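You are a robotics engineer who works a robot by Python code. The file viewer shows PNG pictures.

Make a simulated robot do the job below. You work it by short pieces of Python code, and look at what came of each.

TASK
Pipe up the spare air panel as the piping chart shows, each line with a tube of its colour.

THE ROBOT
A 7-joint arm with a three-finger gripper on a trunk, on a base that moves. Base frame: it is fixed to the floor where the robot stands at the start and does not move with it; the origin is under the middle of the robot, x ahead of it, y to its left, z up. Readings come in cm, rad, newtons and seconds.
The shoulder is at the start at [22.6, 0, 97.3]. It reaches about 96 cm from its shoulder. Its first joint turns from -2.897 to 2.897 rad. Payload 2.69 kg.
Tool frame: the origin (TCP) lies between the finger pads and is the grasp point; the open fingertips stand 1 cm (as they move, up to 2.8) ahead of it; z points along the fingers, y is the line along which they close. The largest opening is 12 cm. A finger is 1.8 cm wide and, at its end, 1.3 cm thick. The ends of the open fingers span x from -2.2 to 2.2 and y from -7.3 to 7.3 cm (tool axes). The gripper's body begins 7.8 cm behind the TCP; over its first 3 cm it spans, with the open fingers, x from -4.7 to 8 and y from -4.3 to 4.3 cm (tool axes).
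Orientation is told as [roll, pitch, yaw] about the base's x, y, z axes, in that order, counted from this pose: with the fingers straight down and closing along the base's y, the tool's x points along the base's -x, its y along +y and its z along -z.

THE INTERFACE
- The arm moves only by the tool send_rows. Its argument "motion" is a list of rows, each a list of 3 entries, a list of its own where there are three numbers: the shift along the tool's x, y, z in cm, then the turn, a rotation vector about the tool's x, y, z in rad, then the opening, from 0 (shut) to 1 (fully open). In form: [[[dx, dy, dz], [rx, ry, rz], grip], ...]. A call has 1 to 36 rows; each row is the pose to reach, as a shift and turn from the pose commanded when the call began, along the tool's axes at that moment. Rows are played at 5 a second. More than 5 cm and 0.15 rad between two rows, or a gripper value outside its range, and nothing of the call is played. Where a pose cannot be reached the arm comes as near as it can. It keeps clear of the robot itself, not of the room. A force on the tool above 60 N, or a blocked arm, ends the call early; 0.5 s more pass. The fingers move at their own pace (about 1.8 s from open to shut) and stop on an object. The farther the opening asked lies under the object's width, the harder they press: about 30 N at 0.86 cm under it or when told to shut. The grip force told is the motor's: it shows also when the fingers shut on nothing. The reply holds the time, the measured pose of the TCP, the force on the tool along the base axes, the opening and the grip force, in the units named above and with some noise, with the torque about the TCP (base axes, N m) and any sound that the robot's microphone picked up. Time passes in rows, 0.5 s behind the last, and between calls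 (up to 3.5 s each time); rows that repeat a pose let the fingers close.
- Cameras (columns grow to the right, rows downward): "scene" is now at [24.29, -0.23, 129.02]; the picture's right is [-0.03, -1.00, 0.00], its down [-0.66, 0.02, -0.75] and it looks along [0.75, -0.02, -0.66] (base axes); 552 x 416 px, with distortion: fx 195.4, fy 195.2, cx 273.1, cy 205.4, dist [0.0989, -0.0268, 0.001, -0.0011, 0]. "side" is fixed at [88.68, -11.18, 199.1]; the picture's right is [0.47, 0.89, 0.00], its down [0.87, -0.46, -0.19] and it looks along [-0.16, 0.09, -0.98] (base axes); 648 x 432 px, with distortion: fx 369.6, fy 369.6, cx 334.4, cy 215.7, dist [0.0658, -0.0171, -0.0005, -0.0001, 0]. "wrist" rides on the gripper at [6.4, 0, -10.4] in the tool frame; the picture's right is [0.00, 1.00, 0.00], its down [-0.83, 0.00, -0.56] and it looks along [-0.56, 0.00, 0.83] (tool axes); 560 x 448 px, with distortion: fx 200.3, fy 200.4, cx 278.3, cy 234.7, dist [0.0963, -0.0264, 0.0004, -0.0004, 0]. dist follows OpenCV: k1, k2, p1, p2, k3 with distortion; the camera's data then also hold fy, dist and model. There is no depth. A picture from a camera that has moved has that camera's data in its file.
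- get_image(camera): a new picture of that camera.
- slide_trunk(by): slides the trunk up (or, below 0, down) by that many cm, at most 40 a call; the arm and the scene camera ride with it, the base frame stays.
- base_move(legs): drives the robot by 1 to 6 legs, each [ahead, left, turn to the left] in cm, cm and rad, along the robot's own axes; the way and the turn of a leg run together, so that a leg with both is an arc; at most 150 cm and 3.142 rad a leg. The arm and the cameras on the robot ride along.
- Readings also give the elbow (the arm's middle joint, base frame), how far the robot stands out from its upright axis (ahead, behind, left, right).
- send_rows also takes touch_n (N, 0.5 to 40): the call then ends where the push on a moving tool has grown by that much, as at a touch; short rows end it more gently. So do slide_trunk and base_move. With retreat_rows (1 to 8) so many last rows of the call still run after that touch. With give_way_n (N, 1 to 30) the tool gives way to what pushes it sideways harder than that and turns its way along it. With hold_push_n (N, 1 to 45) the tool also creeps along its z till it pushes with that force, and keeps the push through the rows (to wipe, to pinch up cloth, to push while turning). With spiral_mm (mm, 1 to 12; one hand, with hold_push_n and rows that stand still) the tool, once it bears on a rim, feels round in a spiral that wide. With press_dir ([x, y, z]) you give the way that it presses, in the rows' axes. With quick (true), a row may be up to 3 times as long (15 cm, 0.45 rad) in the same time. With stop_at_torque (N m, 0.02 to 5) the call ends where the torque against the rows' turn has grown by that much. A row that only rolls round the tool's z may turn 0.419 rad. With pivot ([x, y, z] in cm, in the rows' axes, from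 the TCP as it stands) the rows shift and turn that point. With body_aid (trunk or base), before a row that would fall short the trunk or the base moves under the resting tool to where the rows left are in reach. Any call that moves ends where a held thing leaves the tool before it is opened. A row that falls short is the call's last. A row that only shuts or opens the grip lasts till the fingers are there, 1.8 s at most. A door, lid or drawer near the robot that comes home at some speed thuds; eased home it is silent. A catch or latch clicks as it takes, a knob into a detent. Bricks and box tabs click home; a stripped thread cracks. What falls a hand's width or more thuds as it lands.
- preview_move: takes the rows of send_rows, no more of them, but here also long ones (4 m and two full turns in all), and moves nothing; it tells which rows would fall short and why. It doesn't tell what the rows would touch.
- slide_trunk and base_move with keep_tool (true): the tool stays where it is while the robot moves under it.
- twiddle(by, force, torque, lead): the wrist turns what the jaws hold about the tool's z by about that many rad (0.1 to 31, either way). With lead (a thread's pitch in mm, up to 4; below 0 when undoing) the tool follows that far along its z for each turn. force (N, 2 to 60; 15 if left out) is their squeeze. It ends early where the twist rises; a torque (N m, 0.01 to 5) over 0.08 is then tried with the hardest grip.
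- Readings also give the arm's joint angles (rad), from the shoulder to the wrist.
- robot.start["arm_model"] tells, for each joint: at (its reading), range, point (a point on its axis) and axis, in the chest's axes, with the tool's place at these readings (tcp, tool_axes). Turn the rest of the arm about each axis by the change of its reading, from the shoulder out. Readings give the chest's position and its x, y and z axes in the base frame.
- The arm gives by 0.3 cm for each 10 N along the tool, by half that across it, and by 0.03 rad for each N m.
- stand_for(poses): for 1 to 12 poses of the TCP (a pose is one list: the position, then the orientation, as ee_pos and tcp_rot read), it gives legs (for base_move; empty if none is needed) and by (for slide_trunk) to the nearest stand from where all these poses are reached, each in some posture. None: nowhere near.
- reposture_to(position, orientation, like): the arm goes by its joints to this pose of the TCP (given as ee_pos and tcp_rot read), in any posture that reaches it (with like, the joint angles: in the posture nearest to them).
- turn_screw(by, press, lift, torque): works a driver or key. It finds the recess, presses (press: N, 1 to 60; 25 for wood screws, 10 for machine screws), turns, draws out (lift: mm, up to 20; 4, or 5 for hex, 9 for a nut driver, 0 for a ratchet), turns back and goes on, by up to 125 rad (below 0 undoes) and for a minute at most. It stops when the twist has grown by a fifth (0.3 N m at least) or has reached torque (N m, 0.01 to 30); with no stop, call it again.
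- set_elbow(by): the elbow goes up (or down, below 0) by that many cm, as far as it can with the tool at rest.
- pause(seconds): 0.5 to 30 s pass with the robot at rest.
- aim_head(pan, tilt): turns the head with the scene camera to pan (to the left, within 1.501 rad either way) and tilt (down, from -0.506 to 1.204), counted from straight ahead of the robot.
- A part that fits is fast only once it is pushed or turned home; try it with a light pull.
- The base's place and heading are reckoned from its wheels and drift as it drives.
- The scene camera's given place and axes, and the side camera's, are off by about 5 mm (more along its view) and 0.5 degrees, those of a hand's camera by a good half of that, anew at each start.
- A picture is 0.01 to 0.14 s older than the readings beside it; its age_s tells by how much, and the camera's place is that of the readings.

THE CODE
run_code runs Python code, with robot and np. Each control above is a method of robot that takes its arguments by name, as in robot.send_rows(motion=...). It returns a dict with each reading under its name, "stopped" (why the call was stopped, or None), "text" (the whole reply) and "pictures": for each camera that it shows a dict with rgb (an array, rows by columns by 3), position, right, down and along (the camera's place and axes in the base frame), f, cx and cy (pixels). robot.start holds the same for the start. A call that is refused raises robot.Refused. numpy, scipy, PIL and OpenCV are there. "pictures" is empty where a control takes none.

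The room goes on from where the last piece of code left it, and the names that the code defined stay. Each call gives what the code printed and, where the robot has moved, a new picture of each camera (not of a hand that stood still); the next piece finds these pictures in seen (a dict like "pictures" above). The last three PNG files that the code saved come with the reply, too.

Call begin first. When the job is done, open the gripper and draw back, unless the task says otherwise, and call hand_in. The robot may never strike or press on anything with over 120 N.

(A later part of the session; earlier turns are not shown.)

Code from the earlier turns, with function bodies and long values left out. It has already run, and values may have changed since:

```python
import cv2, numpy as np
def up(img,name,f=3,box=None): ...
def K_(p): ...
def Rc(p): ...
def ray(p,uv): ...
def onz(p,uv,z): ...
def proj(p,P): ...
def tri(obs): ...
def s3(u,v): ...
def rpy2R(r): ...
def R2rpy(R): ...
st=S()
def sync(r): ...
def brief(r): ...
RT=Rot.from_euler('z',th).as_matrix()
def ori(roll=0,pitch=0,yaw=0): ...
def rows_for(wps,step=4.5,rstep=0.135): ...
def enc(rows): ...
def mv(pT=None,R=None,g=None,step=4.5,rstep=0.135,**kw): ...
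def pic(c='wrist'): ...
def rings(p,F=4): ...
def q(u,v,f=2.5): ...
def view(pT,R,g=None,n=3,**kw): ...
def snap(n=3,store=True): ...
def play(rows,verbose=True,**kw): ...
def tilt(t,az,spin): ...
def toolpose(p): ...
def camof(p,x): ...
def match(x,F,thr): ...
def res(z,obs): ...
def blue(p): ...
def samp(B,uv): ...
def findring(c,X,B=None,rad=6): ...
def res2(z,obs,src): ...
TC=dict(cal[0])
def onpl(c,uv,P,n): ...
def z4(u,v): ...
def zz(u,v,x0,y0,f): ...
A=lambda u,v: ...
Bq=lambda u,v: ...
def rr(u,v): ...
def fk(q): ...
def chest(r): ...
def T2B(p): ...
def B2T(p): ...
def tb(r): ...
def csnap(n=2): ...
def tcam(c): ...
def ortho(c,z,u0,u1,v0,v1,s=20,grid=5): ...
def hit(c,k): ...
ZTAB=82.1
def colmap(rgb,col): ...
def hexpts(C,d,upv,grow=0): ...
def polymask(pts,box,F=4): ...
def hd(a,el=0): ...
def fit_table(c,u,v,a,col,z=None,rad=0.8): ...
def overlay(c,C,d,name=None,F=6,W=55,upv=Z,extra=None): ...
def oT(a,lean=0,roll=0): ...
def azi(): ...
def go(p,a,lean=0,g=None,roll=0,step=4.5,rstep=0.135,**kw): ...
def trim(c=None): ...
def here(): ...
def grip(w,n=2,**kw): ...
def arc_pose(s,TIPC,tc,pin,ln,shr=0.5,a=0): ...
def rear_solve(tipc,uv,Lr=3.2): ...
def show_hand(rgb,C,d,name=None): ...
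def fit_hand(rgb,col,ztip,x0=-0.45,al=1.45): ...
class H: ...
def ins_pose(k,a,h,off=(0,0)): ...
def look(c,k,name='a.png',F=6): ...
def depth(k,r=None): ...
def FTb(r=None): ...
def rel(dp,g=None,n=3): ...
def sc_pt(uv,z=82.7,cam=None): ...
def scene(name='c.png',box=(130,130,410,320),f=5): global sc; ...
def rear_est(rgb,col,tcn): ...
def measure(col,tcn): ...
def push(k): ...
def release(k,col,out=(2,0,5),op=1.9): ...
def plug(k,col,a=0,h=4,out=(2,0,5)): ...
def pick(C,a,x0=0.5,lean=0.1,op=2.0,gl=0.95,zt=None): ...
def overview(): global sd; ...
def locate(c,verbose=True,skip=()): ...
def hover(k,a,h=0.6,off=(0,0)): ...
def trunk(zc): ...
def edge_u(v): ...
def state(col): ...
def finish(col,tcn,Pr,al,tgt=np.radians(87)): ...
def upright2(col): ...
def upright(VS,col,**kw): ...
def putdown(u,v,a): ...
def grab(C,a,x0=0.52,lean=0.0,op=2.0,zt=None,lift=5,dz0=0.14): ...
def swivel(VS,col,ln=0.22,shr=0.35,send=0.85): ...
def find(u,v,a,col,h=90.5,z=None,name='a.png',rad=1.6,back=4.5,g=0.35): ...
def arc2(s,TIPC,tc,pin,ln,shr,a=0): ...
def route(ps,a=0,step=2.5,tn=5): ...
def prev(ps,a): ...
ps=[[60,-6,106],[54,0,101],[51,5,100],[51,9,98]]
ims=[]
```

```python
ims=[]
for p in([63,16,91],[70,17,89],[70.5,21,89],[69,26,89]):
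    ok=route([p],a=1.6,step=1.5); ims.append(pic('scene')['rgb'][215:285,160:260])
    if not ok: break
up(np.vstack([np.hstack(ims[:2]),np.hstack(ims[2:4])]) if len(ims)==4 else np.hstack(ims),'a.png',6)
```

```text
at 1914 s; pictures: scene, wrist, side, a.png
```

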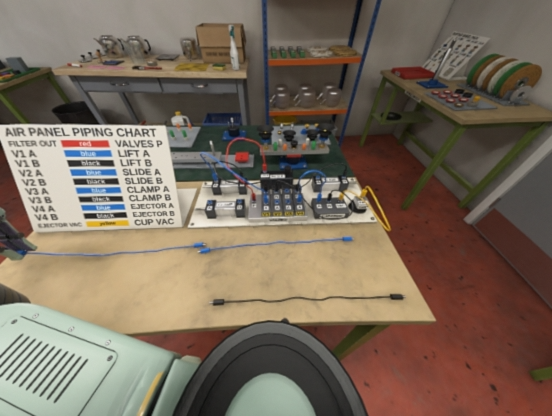

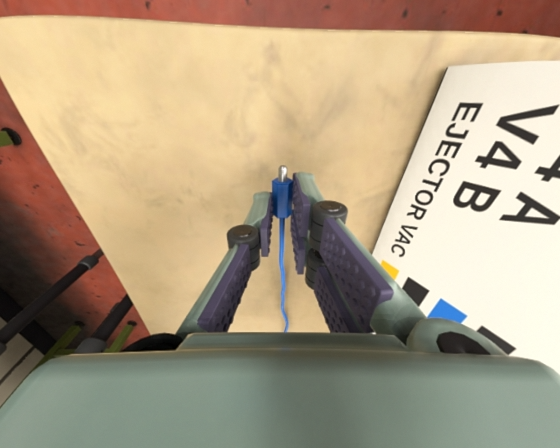

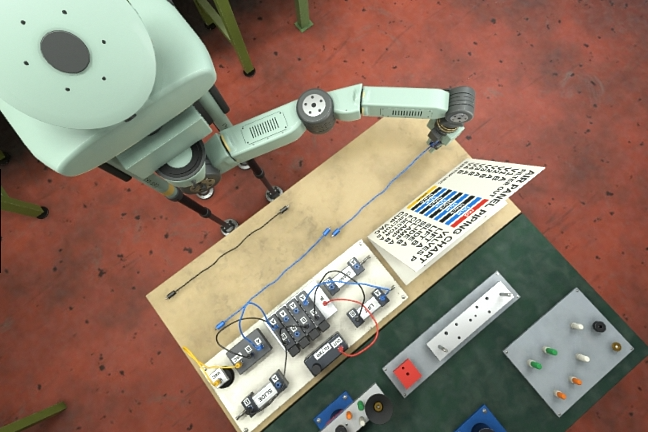

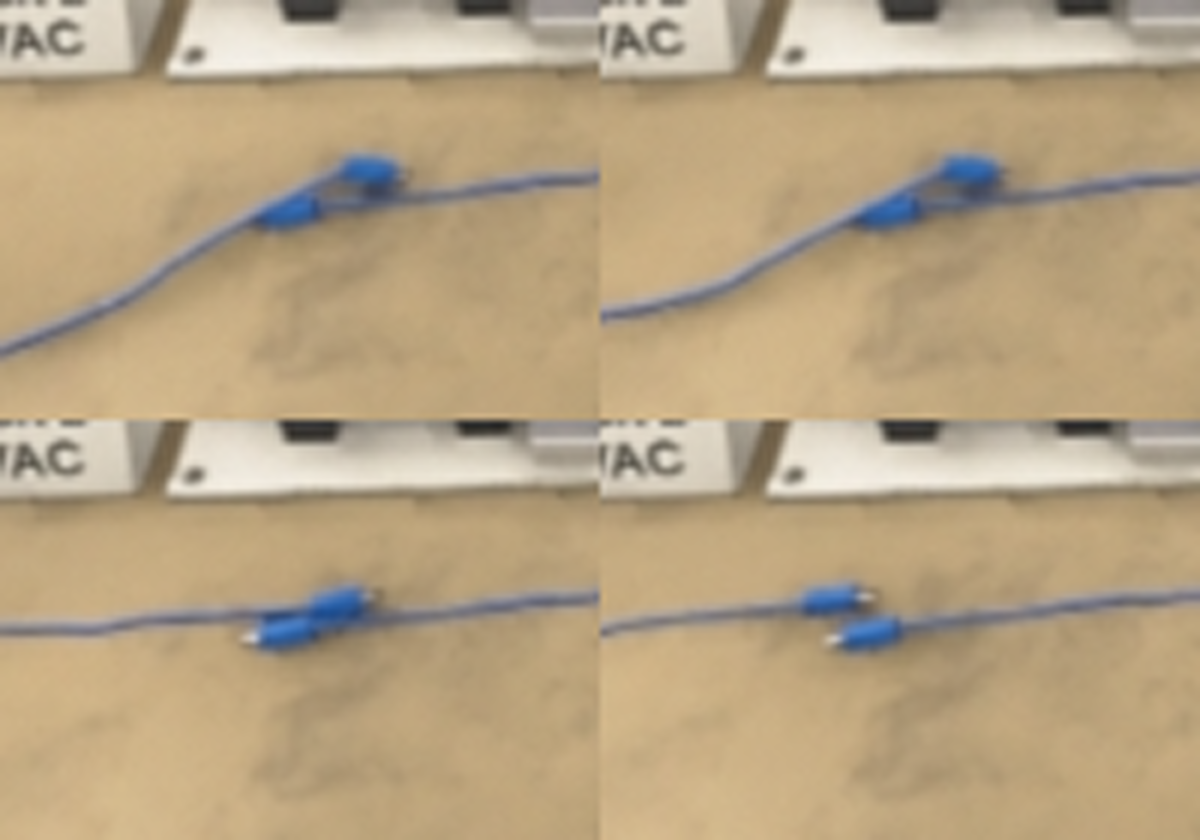

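```python
route([[66,32,89]],a=1.6,step=1.5)
putdown(65.5,31,1.6)
route([[64,20,96],[66,0,98]],a=1.0,step=4); go([68,-8,96],-1.57,g=0.3,verbose=False)
c=csnap(2); ortho(c,82.7,60,80,-26,-2,s=32,grid=2).save('a.png')
```

```text
stopped/short on the way to [66, 32, 89] at [68.1 28.2 88.9] [ 1.04658594  0.72433271 -0.2       ] ['out of reach, approached as far as the arm can: row 3 (row 3: the arm is stretched; short by 1.5 cm and 0.0 rad)']
!! stop/short None 3.7 0.005 time: 1917.1
ee_pos: [61.63, 39.92, 89.5]
tcp_rot: [-0.003, -0.004, -1.363]
ft_force: [0.5, -0.6, 0.1]
torque: [0.0, 0.0, -0.04]
opening: 1.42
grasp_force: 29.7
joint angles: [-1.236, 1.728, 1.642, 0.23, 1.464, 1.71, -0.592]
elbow: [51.66, 5.65, 107.76]
out of reach, approached as far as the arm can
down at [67.28 28.63 86.4 ]
>> ['out of reach, approached as far as the arm can: row 4 (row 4: the arm is stretched; short by 1.0 cm and 0.0 rad)']
stopped/short on the way to [64, 20, 96] at [64.  19.8 94.9] [0.53676114 0.71546312 0.3       ] []
at 1933 s; pictures: scene, wrist, side, a.png
```

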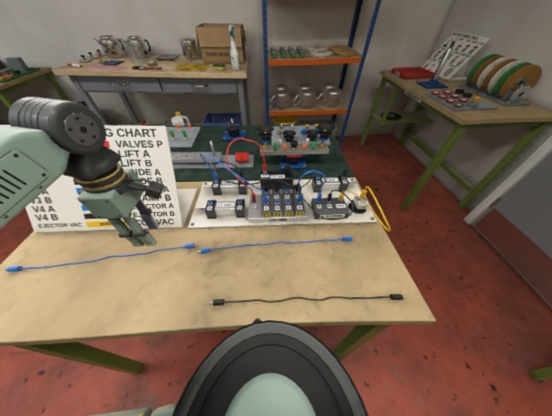

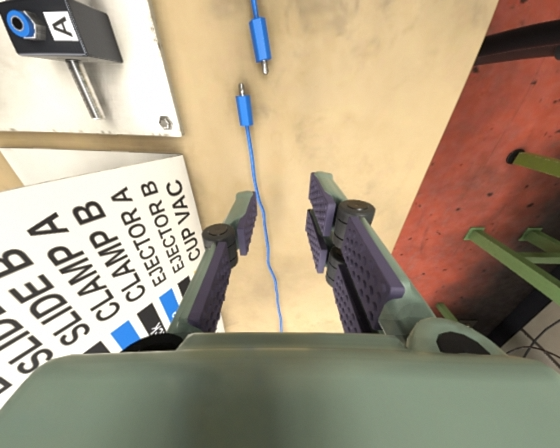

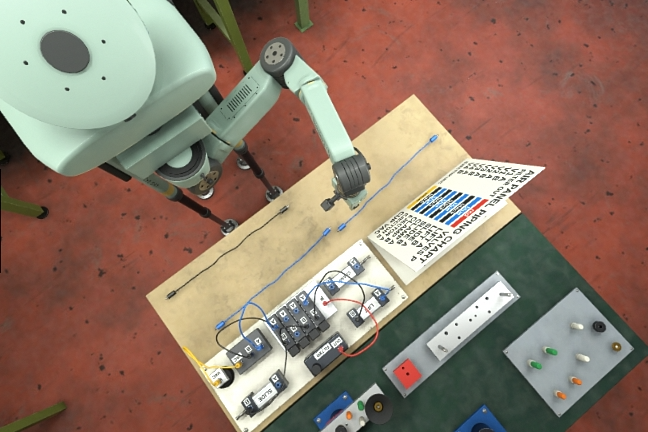

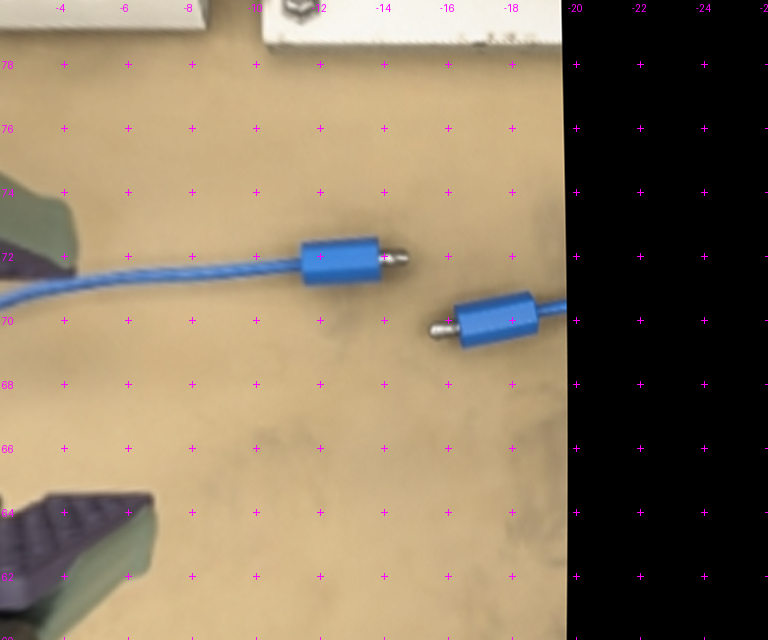

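```python
C,a=find(71.85,-12.6,-1.52,'blue',rad=0.8,back=2.5,g=0.3)
ok=grab(C,a,x0=0.57,op=1.9); print(ok)
if ok:
    go([69,-19,90.5],-0.9,step=2,verbose=False); go([70,-22,90],-0.3,step=2,verbose=False); r=go([73.5,-20.2,89.5],0,step=1.5,touch_n=4)
    ok=upright(-20.0,'blue'); print(ok)
```

```text
sleeve [ 71.79 -12.58  -1.5 ] score 0.77 q [-1.669, 1.766, 1.388, 1.99, 1.316, 1.651, 1.173]
table touch -0.02
in hand [ 0.36 -0.07  2.24] open 1.39 gf 29.5
open 1.39
True
t 1950.8 pos [ 73.58 -20.17  89.45] rpy [ 5.000e-03  1.000e-03 -3.139e+00] F [-0.6  0.   0.8] op 1.39 gf 30.1 elb [ 42.  -2. 114.] 
!!! too far back in the hand
False
at 1951 s; pictures: scene, wrist, side, a.png, b.png
```

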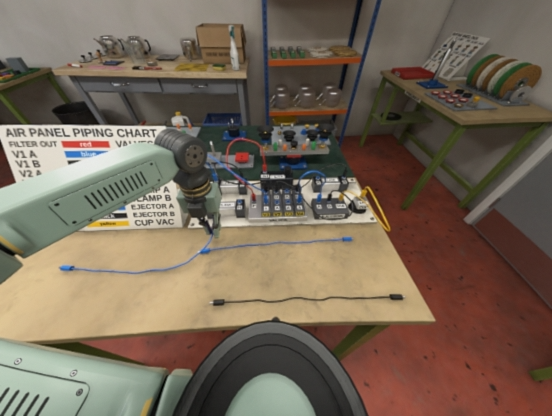

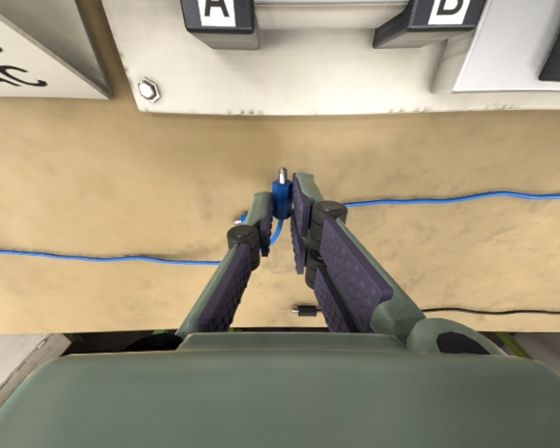

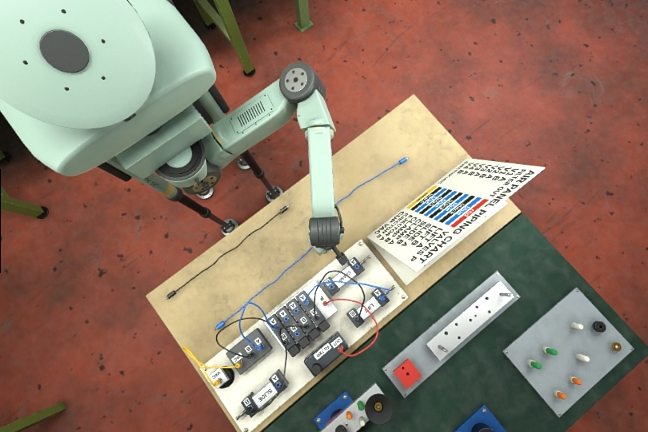

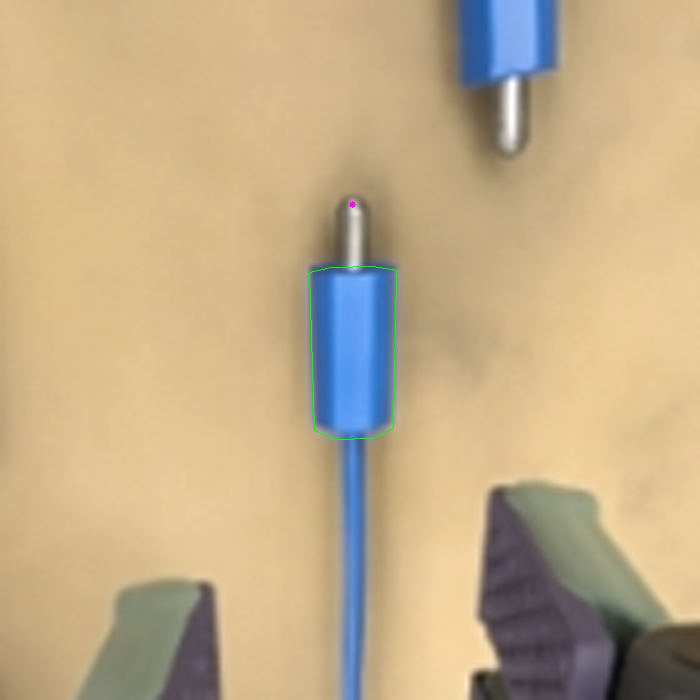

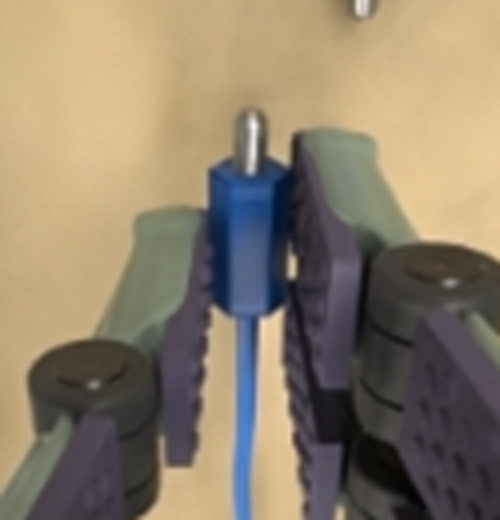

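```python
def inhand(rgb,z=2.24):
    "sleeve centre x in the hand from where the metal tip ends in the picture"
    col=rgb[150:200,281:285].astype(float).mean(1); sat=(col[:,0]-col[:,2])/(col.sum(1)/3+5)
    bg=np.median(sat[2:9]); k=next(i for i in range(5,45) if sat[i]<0.55*bg and sat[i+1]<0.55*bg)
    y=150+k-1+(sat[k-1]-0.55*bg)/(sat[k-1]-sat[k]+1e-9)
    xs=np.arange(-0.6,1.3,0.01); ys=proj(TC,np.c_[xs+2.0+0.19,0*xs,0*xs+z+0.08])[:,1]
    return xs[np.argmin(abs(ys-y))],y
print(inhand(H.ref0))
def regrip(dx):
    r=mv(np.r_[here()[:2],85.6],step=1.0,touch_n=4,verbose=False); robot.pause(seconds=0.6); trim(csnap(2)); p0=here().copy(); R0=st.R.copy()
    r=mv(here()+[0,0,-1.0],step=0.12,touch_n=2.5,verbose=False); z=here()[2]; print('down',round(z,2))
    grip(1.8,3,verbose=False); c=trim(csnap(3))
    mv(np.r_[(c['t']-dx*c['R'][:,0])[:2],max(z,84.95)+0.03],verbose=False); grip(0,4,verbose=False); c=csnap(2); zc=c['t'][2]-ZTAB-0.6
    mv(here()+[0,0,4],step=1.5,verbose=False); c=csnap(1); H.ref0=c['rgb']; up(c['rgb'],'b.png',4,(220,140,345,270))
    x,y=inhand(c['rgb'],zc); H.C0=np.array([x,0,zc]); H.d0=np.array([1.,0,0]); print('in hand',np.round(H.C0,2),y,st.r['opening'])
go([74.8,-20.2,88],0,verbose=False); regrip(0.22)
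```

```text
(np.float64(0.32000000000000084), np.float64(168.1746390344884))
down 84.94
in hand [0.5  0.   2.34] 164.70234586603218 1.37
at 1964 s; pictures: scene, wrist, side, b.png
```

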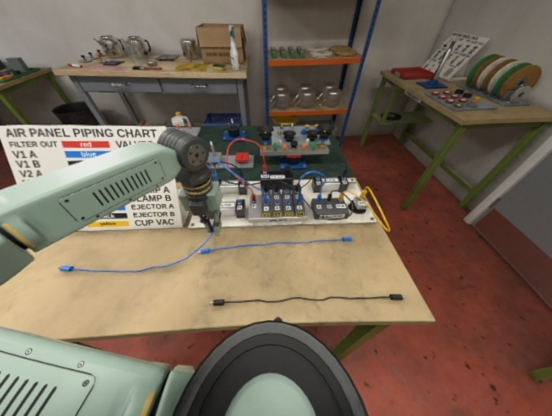

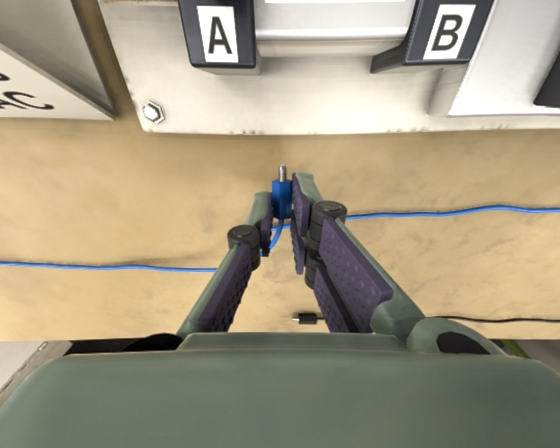

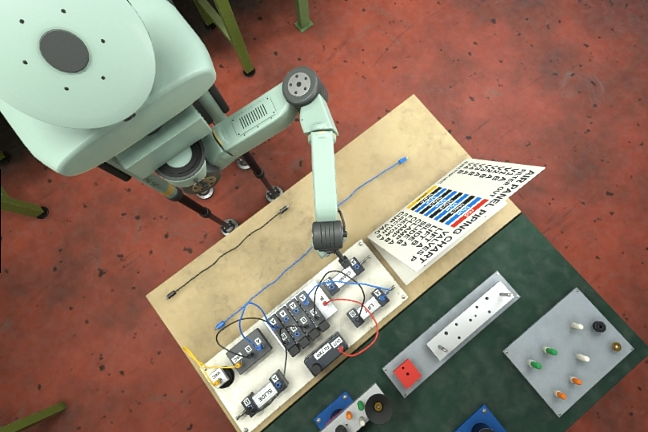

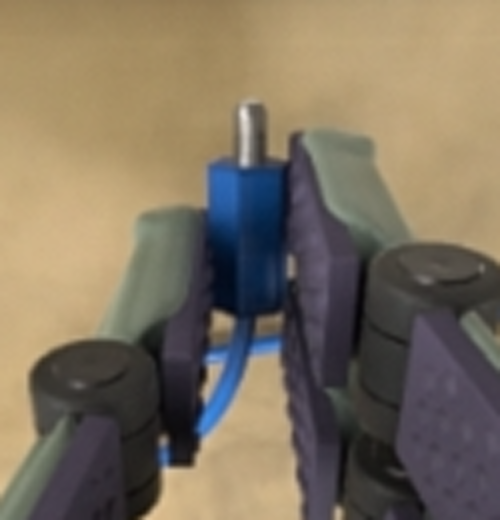

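```python
mv(here()+[-1.5,0,0.5],verbose=False)
ok=upright(-20.0,'blue'); print(ok)
if ok:
    ok=route([[72,-20,91],[66,-28,92],[68,-37,95],[76,-39.5,97]])
    if ok:
        p,ln=ins_pose('V2A',0,3.0); r=go(p,0,ln,step=1.0,rstep=0.08,touch_n=5)
    c=csnap(2); up(c['rgb'],'c.png',4,(160,70,400,290))
```

```text
floor 0.13 wall -0.11 gf 9.7 tip height 0.27  F [-4.6  0.2  0.1] 1.25 F [-2.9  0.4 -0.6] 1.25 F [-4.7  0.  -1.5] 1.25
tip [0.55 0.01 4.02] rear [0.71 0.   0.83] al 93 g 4.9 F [-5.9  0.1  3.4] 1.25
tip [0.57 0.   4.15] rear [0.63 0.   0.95] al 91 g 5.2 F [-3.5  0.9  4.2] 1.25
ztip 4.19 x 0.38 wall x 0.57 al 96.4 [2.  5.5] open 1.25
tip [0.46 0.   4.28] al 93.8 agree True
True
t 2015.3 pos [ 82.69 -38.94  96.15] rpy [0.004 0.068 3.141] F [-0.3  0.2 -0.6] op 1.25 gf 29.9 elb [ 59. -10. 115.]
at 2016 s; pictures: scene, wrist, side, b.png, a.png, c.png
```

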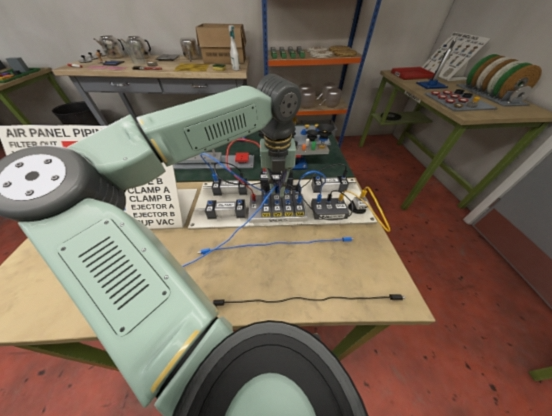

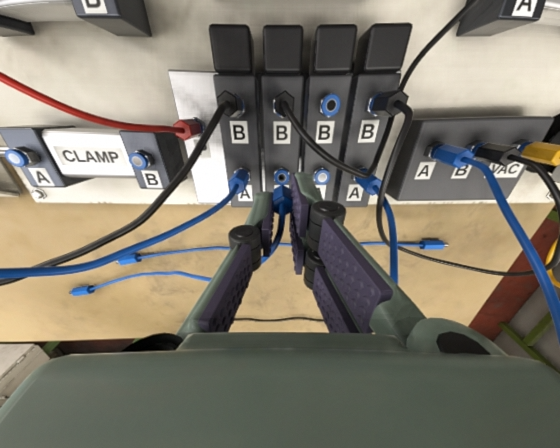

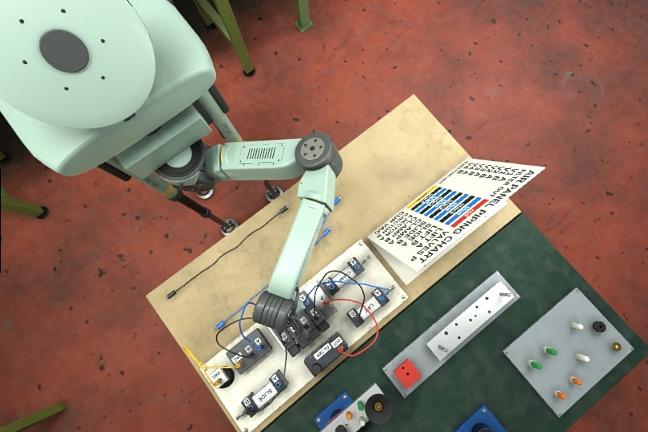

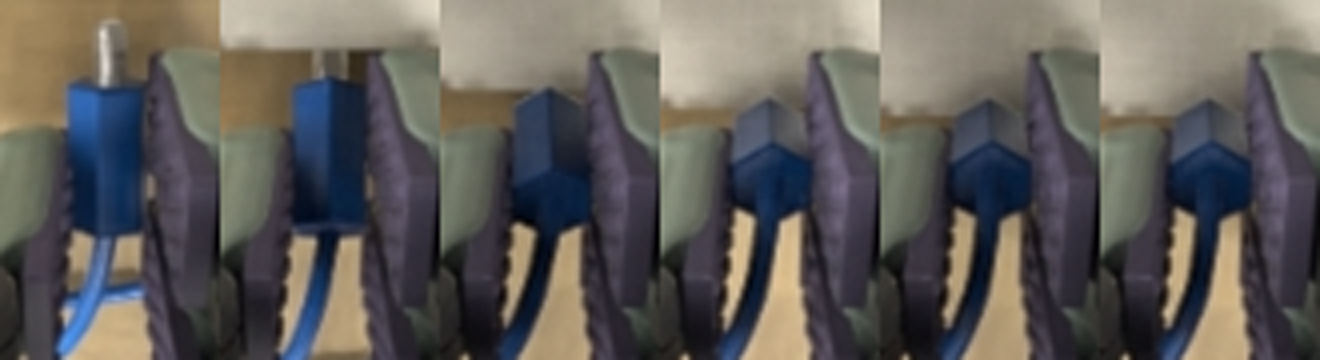

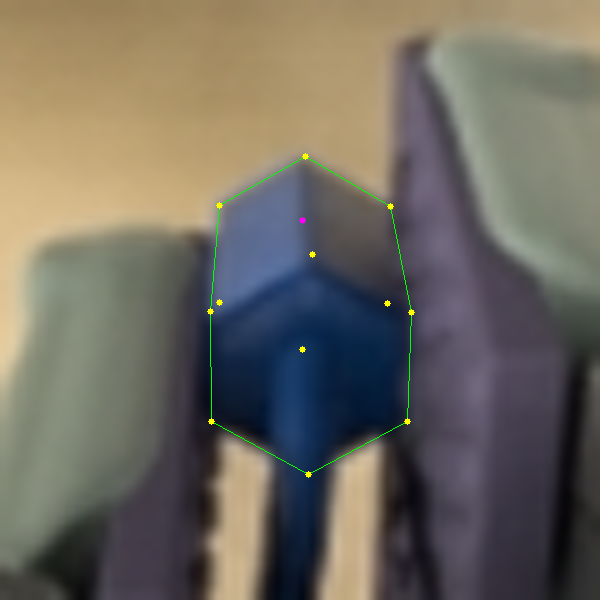

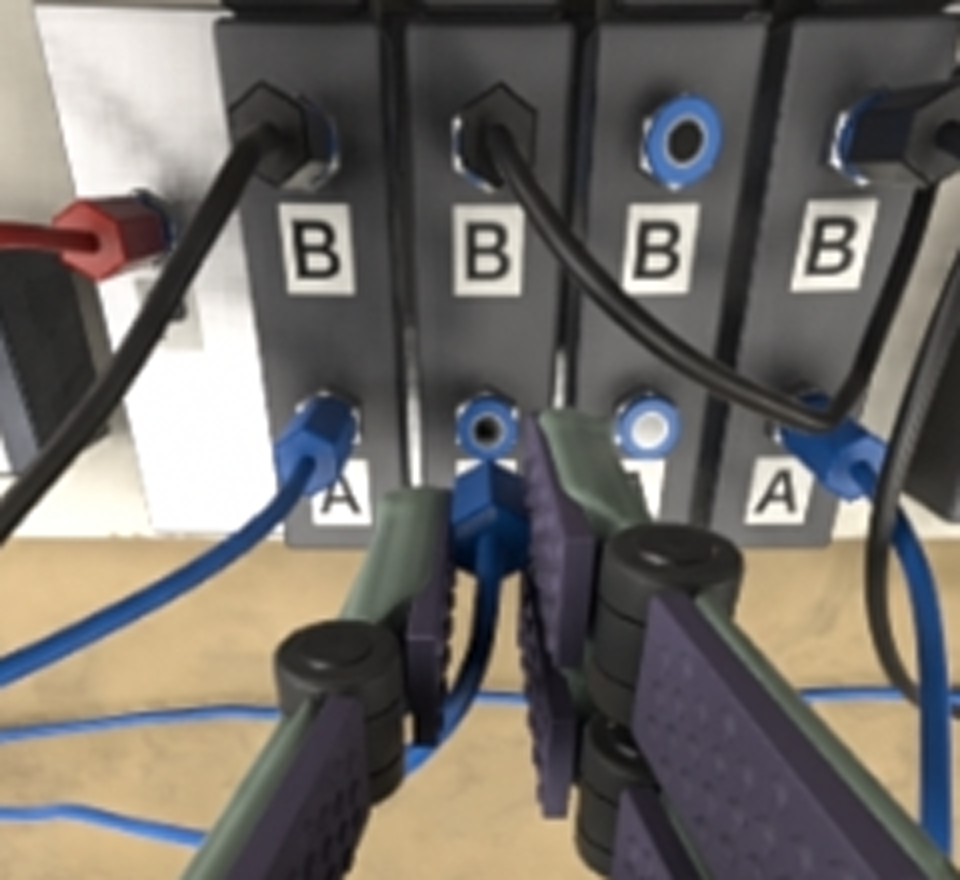

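```python
ok=plug('V2A','blue',0,h=2.6,out=(0.5,0,6)); print(ok)
if ok:
    route([[82,-39.5,106],[70,-36,108]]); go([66,-24,102],1.0,verbose=False); go([66,-14,96],1.9,g=0.5,verbose=False)
    c=csnap(2); ortho(c,82.7,56,80,-24,2,s=32,grid=2).save('c.png')
```

```text
t 2017.0 pos [ 82.75 -38.82  95.74] rpy [ 2.00e-03  6.90e-02 -3.14e+00] F [ 0.4 -1.  -0.2] op 1.25 gf 29.9 elb [ 59. -10. 115.] 
rings ['V2A', 'V3B', 'CB'] corr [-0.03 -0.04 -0.01] res 0.2
rings ['V3B', 'CB'] corr [ 0.03 -0.06 -0.02] res 0.1
tip-ring [ 0.04 -0.03  0.59]
first touch [ 0.04  0.08 -0.36] [ 1.6 -0.4 -0.3] True
   [ 2.3 -1.8  3.3] [ 0.03  0.08 -0.4 ]  
   [ 0.8 -0.6  5. ] [ 0.07  0.05 -0.44]  
   [ 0.3 -0.   7.1] [-0.1  -0.   -0.69]  
   [0.3 0.6 9.8] [-0.09 -0.06 -0.58]  
   [ 0.4  0.4 11.9] [ 0.08  0.06 -0.67]  
   [0.3 0.9 8.7] [ 0.03 -0.05 -0.9 ] ['heard: snap'] 
   [-2.4  0.8  9.9] [ 0.06  0.04 -1.01]  
   [-0.1  1.3 12.8] [ 0.06  0.04 -1.02]  
   [-0.4 -0.6 17. ] [ 0.06  0.05 -1.02]  
pull [ 0.8 -1.1 -7.3] [ 0.05  0.04 -1.01] []
t 2040.7 pos [ 83.27 -38.86 100.46] rpy [-3.00e-03  6.20e-02  3.14e+00] F [ 0.1 -0.3  0.2] op 1.88 gf 0.1 elb [ 59. -12. 117.] 
True
at 2054 s; pictures: scene, wrist, side, a.png, c.png
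```

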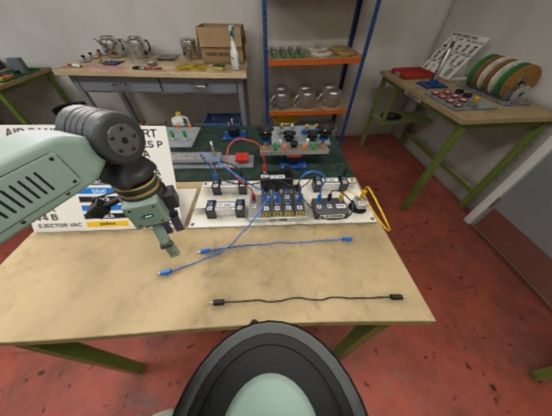

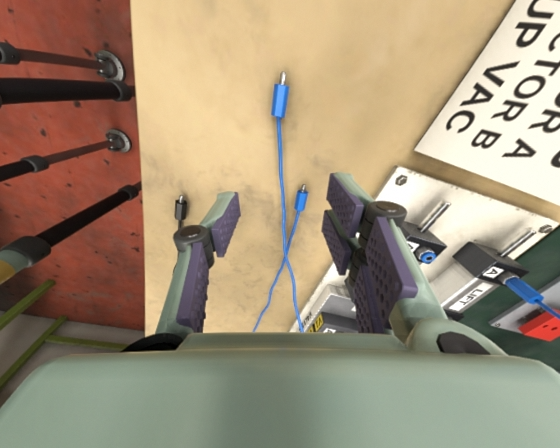

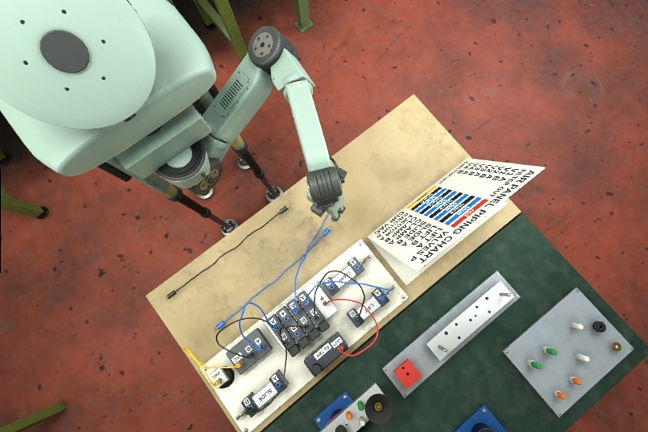

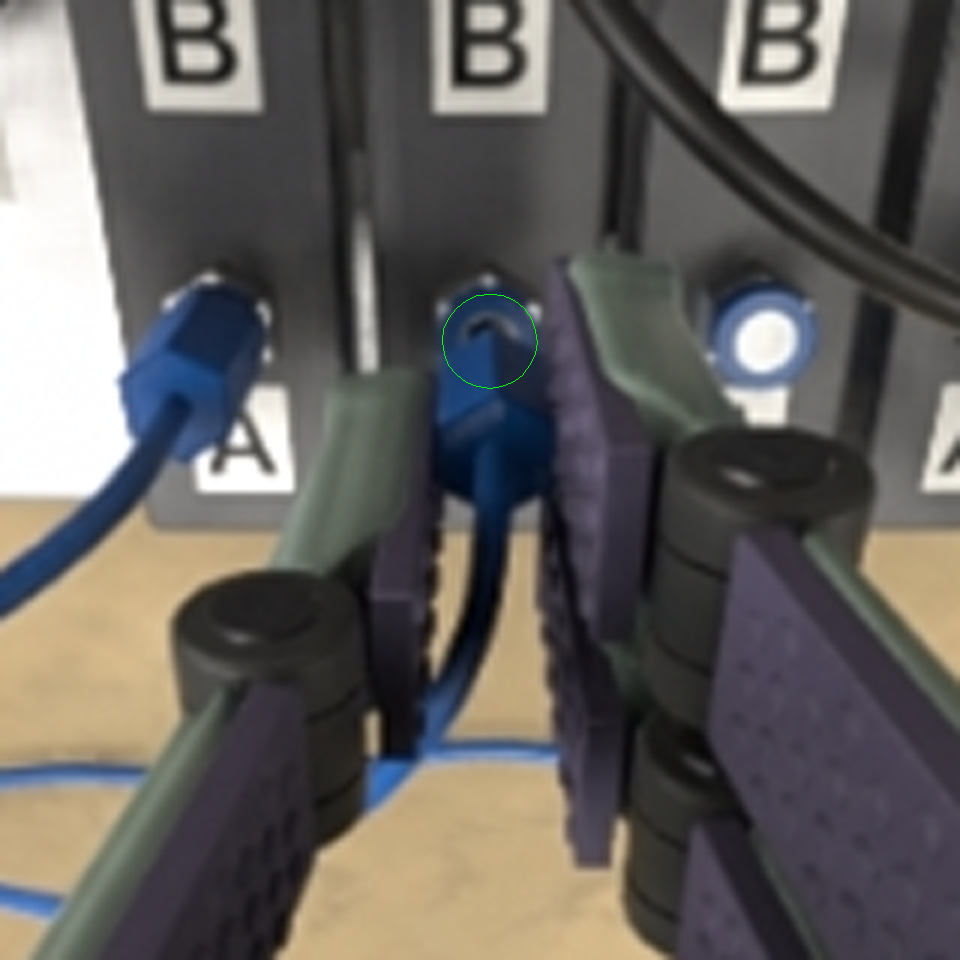

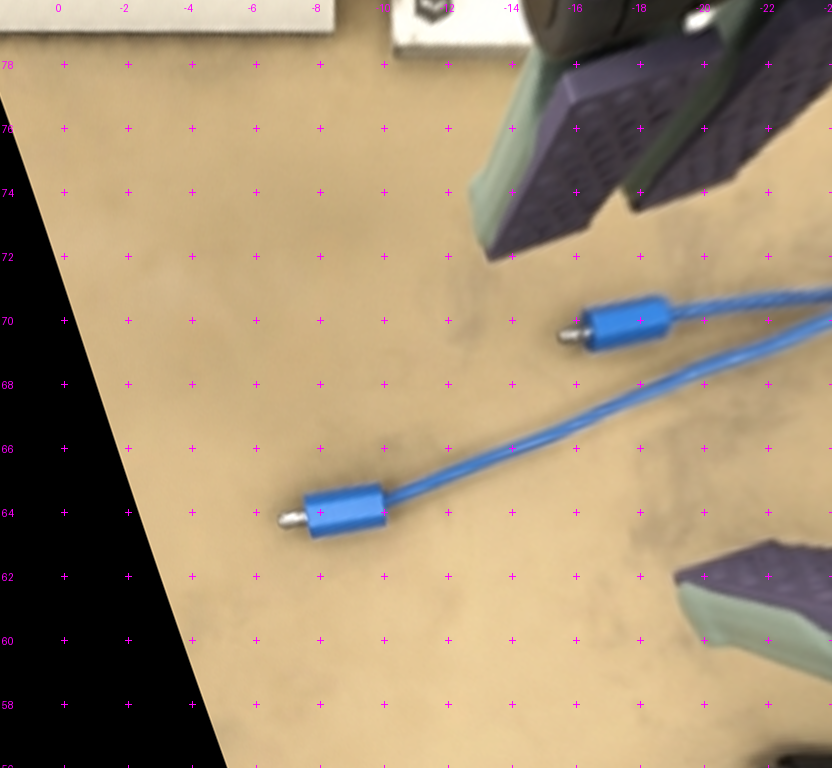

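```python
def grab(C,a,x0=0.57,lean=0.0,op=1.9,zt=None,lift=5,dz0=0.14):
    p=pick(C,a,x0,lean,op,zt=zt)
    dz=B2T(st.r['ee_pos'])[2]-p[2]
    if dz>0.25: print('!!! touched early',dz); return False
    c=trim(csnap(3)); go(np.r_[p[:2],ZTAB+0.6+2.27],a,lean,verbose=False); grip(0.0,4,verbose=False)
    c=csnap(2); H.C0=c['R'].T@(C-c['t']); H.d0=c['R'].T@hd(a); print('in hand',np.round(H.C0,2),'open',st.r['opening'],'gf',st.r['grasp_force'])
    mv(here()+[0,0,lift],step=1.5,verbose=False); c=csnap(1); up(c['rgb'],'b.png',4,(220,140,345,270)); H.ref0=c['rgb']
    try: print('open',st.r['opening'],'by picture',np.round(inhand(c['rgb'],H.C0[2]),2))
    except StopIteration: print('no tip seen')
    return st.r['opening']>1.1
C,a=find(64.05,-8.8,1.72,'blue',rad=0.8,back=2.5,g=0.3)
ok=grab(C,a,x0=0.57); print(ok)
if ok:
    go([66,-16,90.5],1.2,step=2,verbose=False); go([69,-20,90.5],0.5,step=2,verbose=False); r=go([73.5,-20.2,89.5],0,step=1.5,touch_n=4)
    ok=upright(-20.0,'blue'); print(ok)
if ok:
    ok=route([[72,-22,91],[69,-32,98],[71,-39,108],[78,-49,110],[88,-54,108]])
    scene('c.png',(190,110,410,280),5)
```

```text
sleeve [64.09 -8.88  1.73] score 0.77 q [-1.883, 1.82, 1.367, 2.215, 1.251, 1.576, -2.072]
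table touch -0.02
in hand [0.65 0.13 2.26] open 1.39 gf 29.5
open 1.39 by picture [  0.61 163.08]
True
t 2073.3 pos [ 73.39 -20.35  89.47] rpy [-0.004 -0.006 -3.133] F [-0.2  0.3  0.6] op 1.39 gf 29.9 elb [ 43.  -1. 108.] 
floor 0.17 wall -0.11 gf 10.1 tip height 0.43  F [-1.2 -0.2 -1. ] 1.31 F [-2.8  0.1  0.9] 1.23 F [-3.2  0.6  0. ] 1.23
tip [ 0.5  -0.03  4.4 ] rear [ 0.85 -0.    1.22] al 96 g 4.8 F [-2.8  0.6  4.1] 1.23
tip [ 0.61 -0.03  4.15] rear [ 0.64 -0.    0.95] al 91 g 4.4 F [-2.3  0.7  7.1] 1.23
ztip 4.25 x 0.48 wall x 0.61 al 94.1 [2.4 5. ] open 1.23
tip [0.54 0.   4.31] al 92.3 agree True
True
at 2129 s; pictures: scene, wrist, side, b.png, a.png, c.png
```

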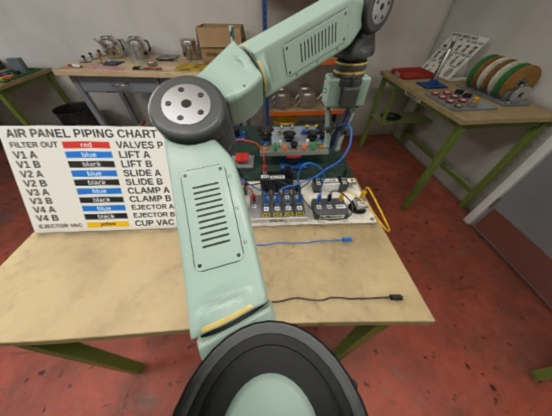

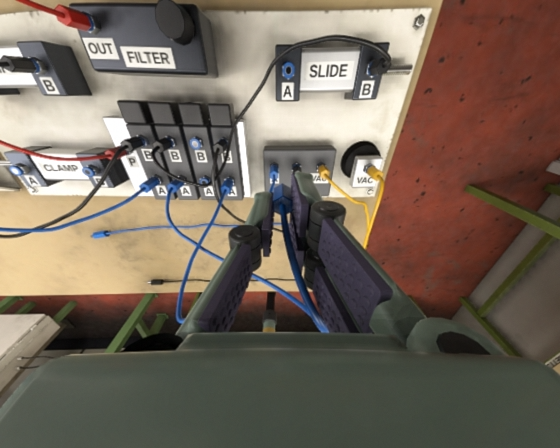

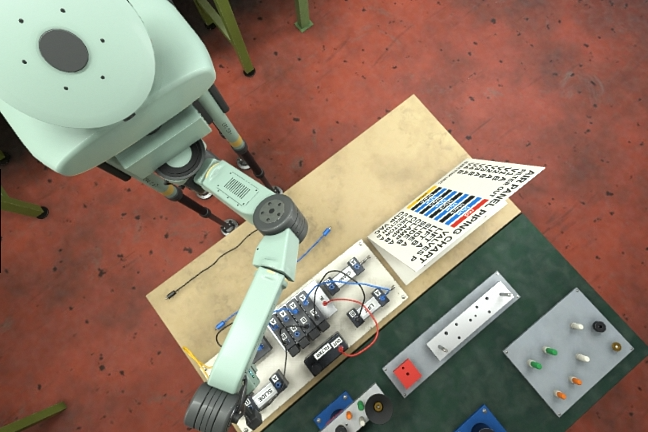

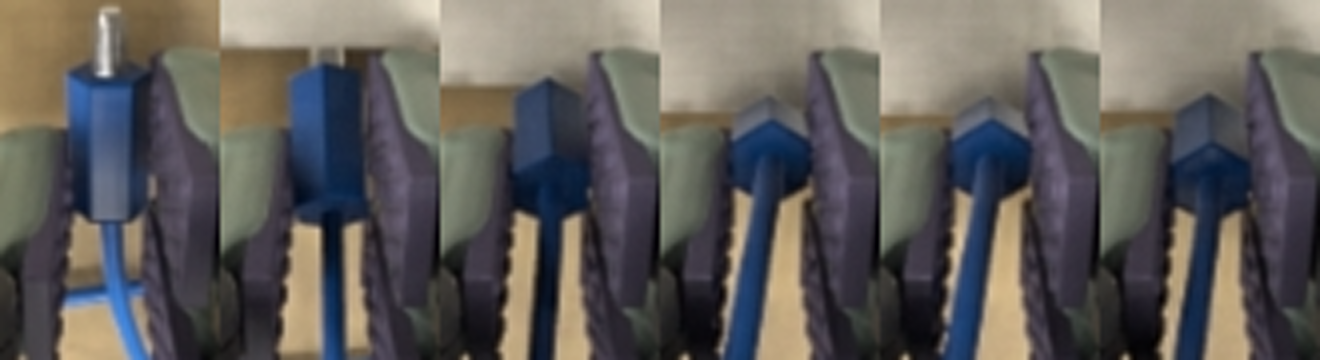

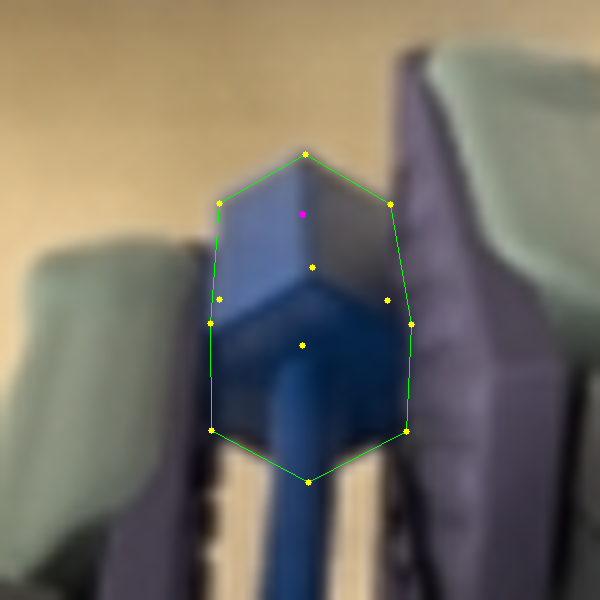

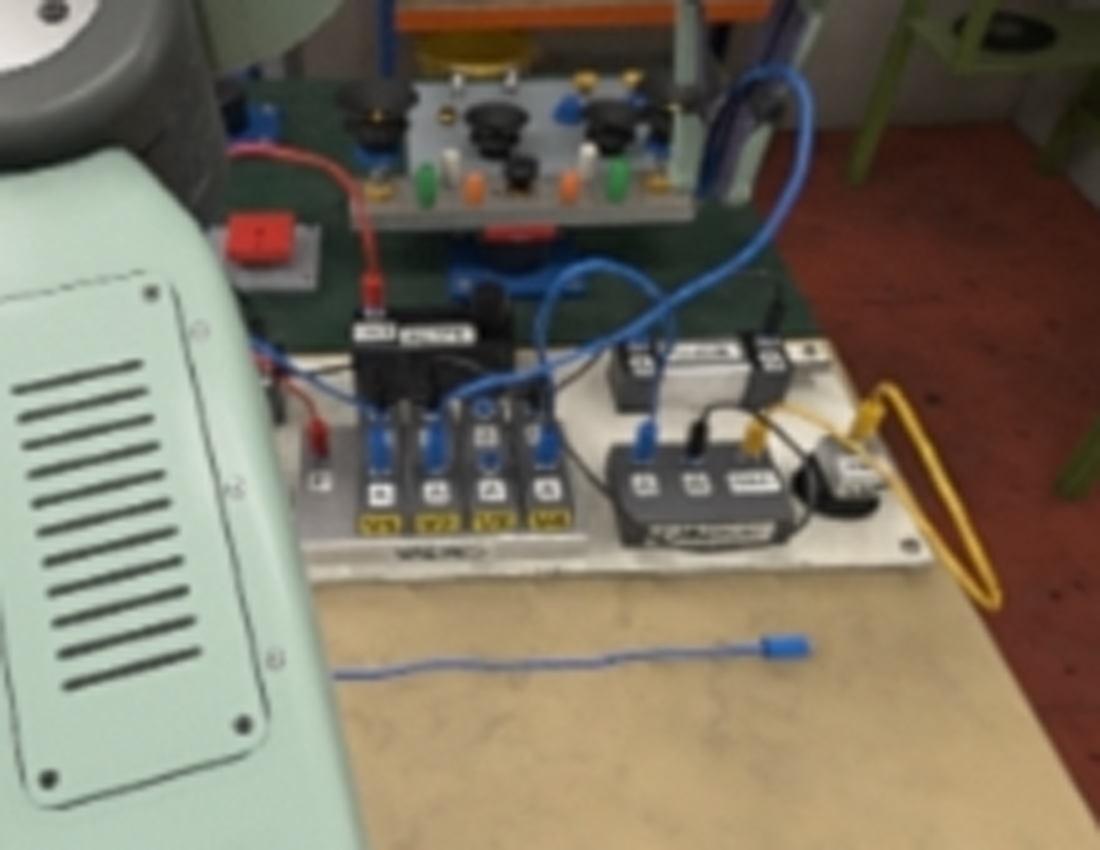

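```python
ok=route([[93,-55,104],[95.5,-55.3,99]],step=1.5,tn=3)
p,ln=ins_pose('SA',0,3.5); r=go(p,0,ln,step=1.0,rstep=0.08,touch_n=4); print(robot.pause(seconds=1)['mean force'])
c=csnap(2); up(c['rgb'],'b.png',4,(160,70,400,290)); overview()
```

```text
t 2136.1 pos [ 95.43 -54.76  95.99] rpy [-3.000e-03  3.200e-02  3.139e+00] F [-0.2 -0.7  0.3] op 1.23 gf 30.0 elb [ 70. -29. 114.] 
[-0.01, -0.17, -0.32]
at 2138 s; pictures: scene, wrist, side, b.png, a.png, c.png
```

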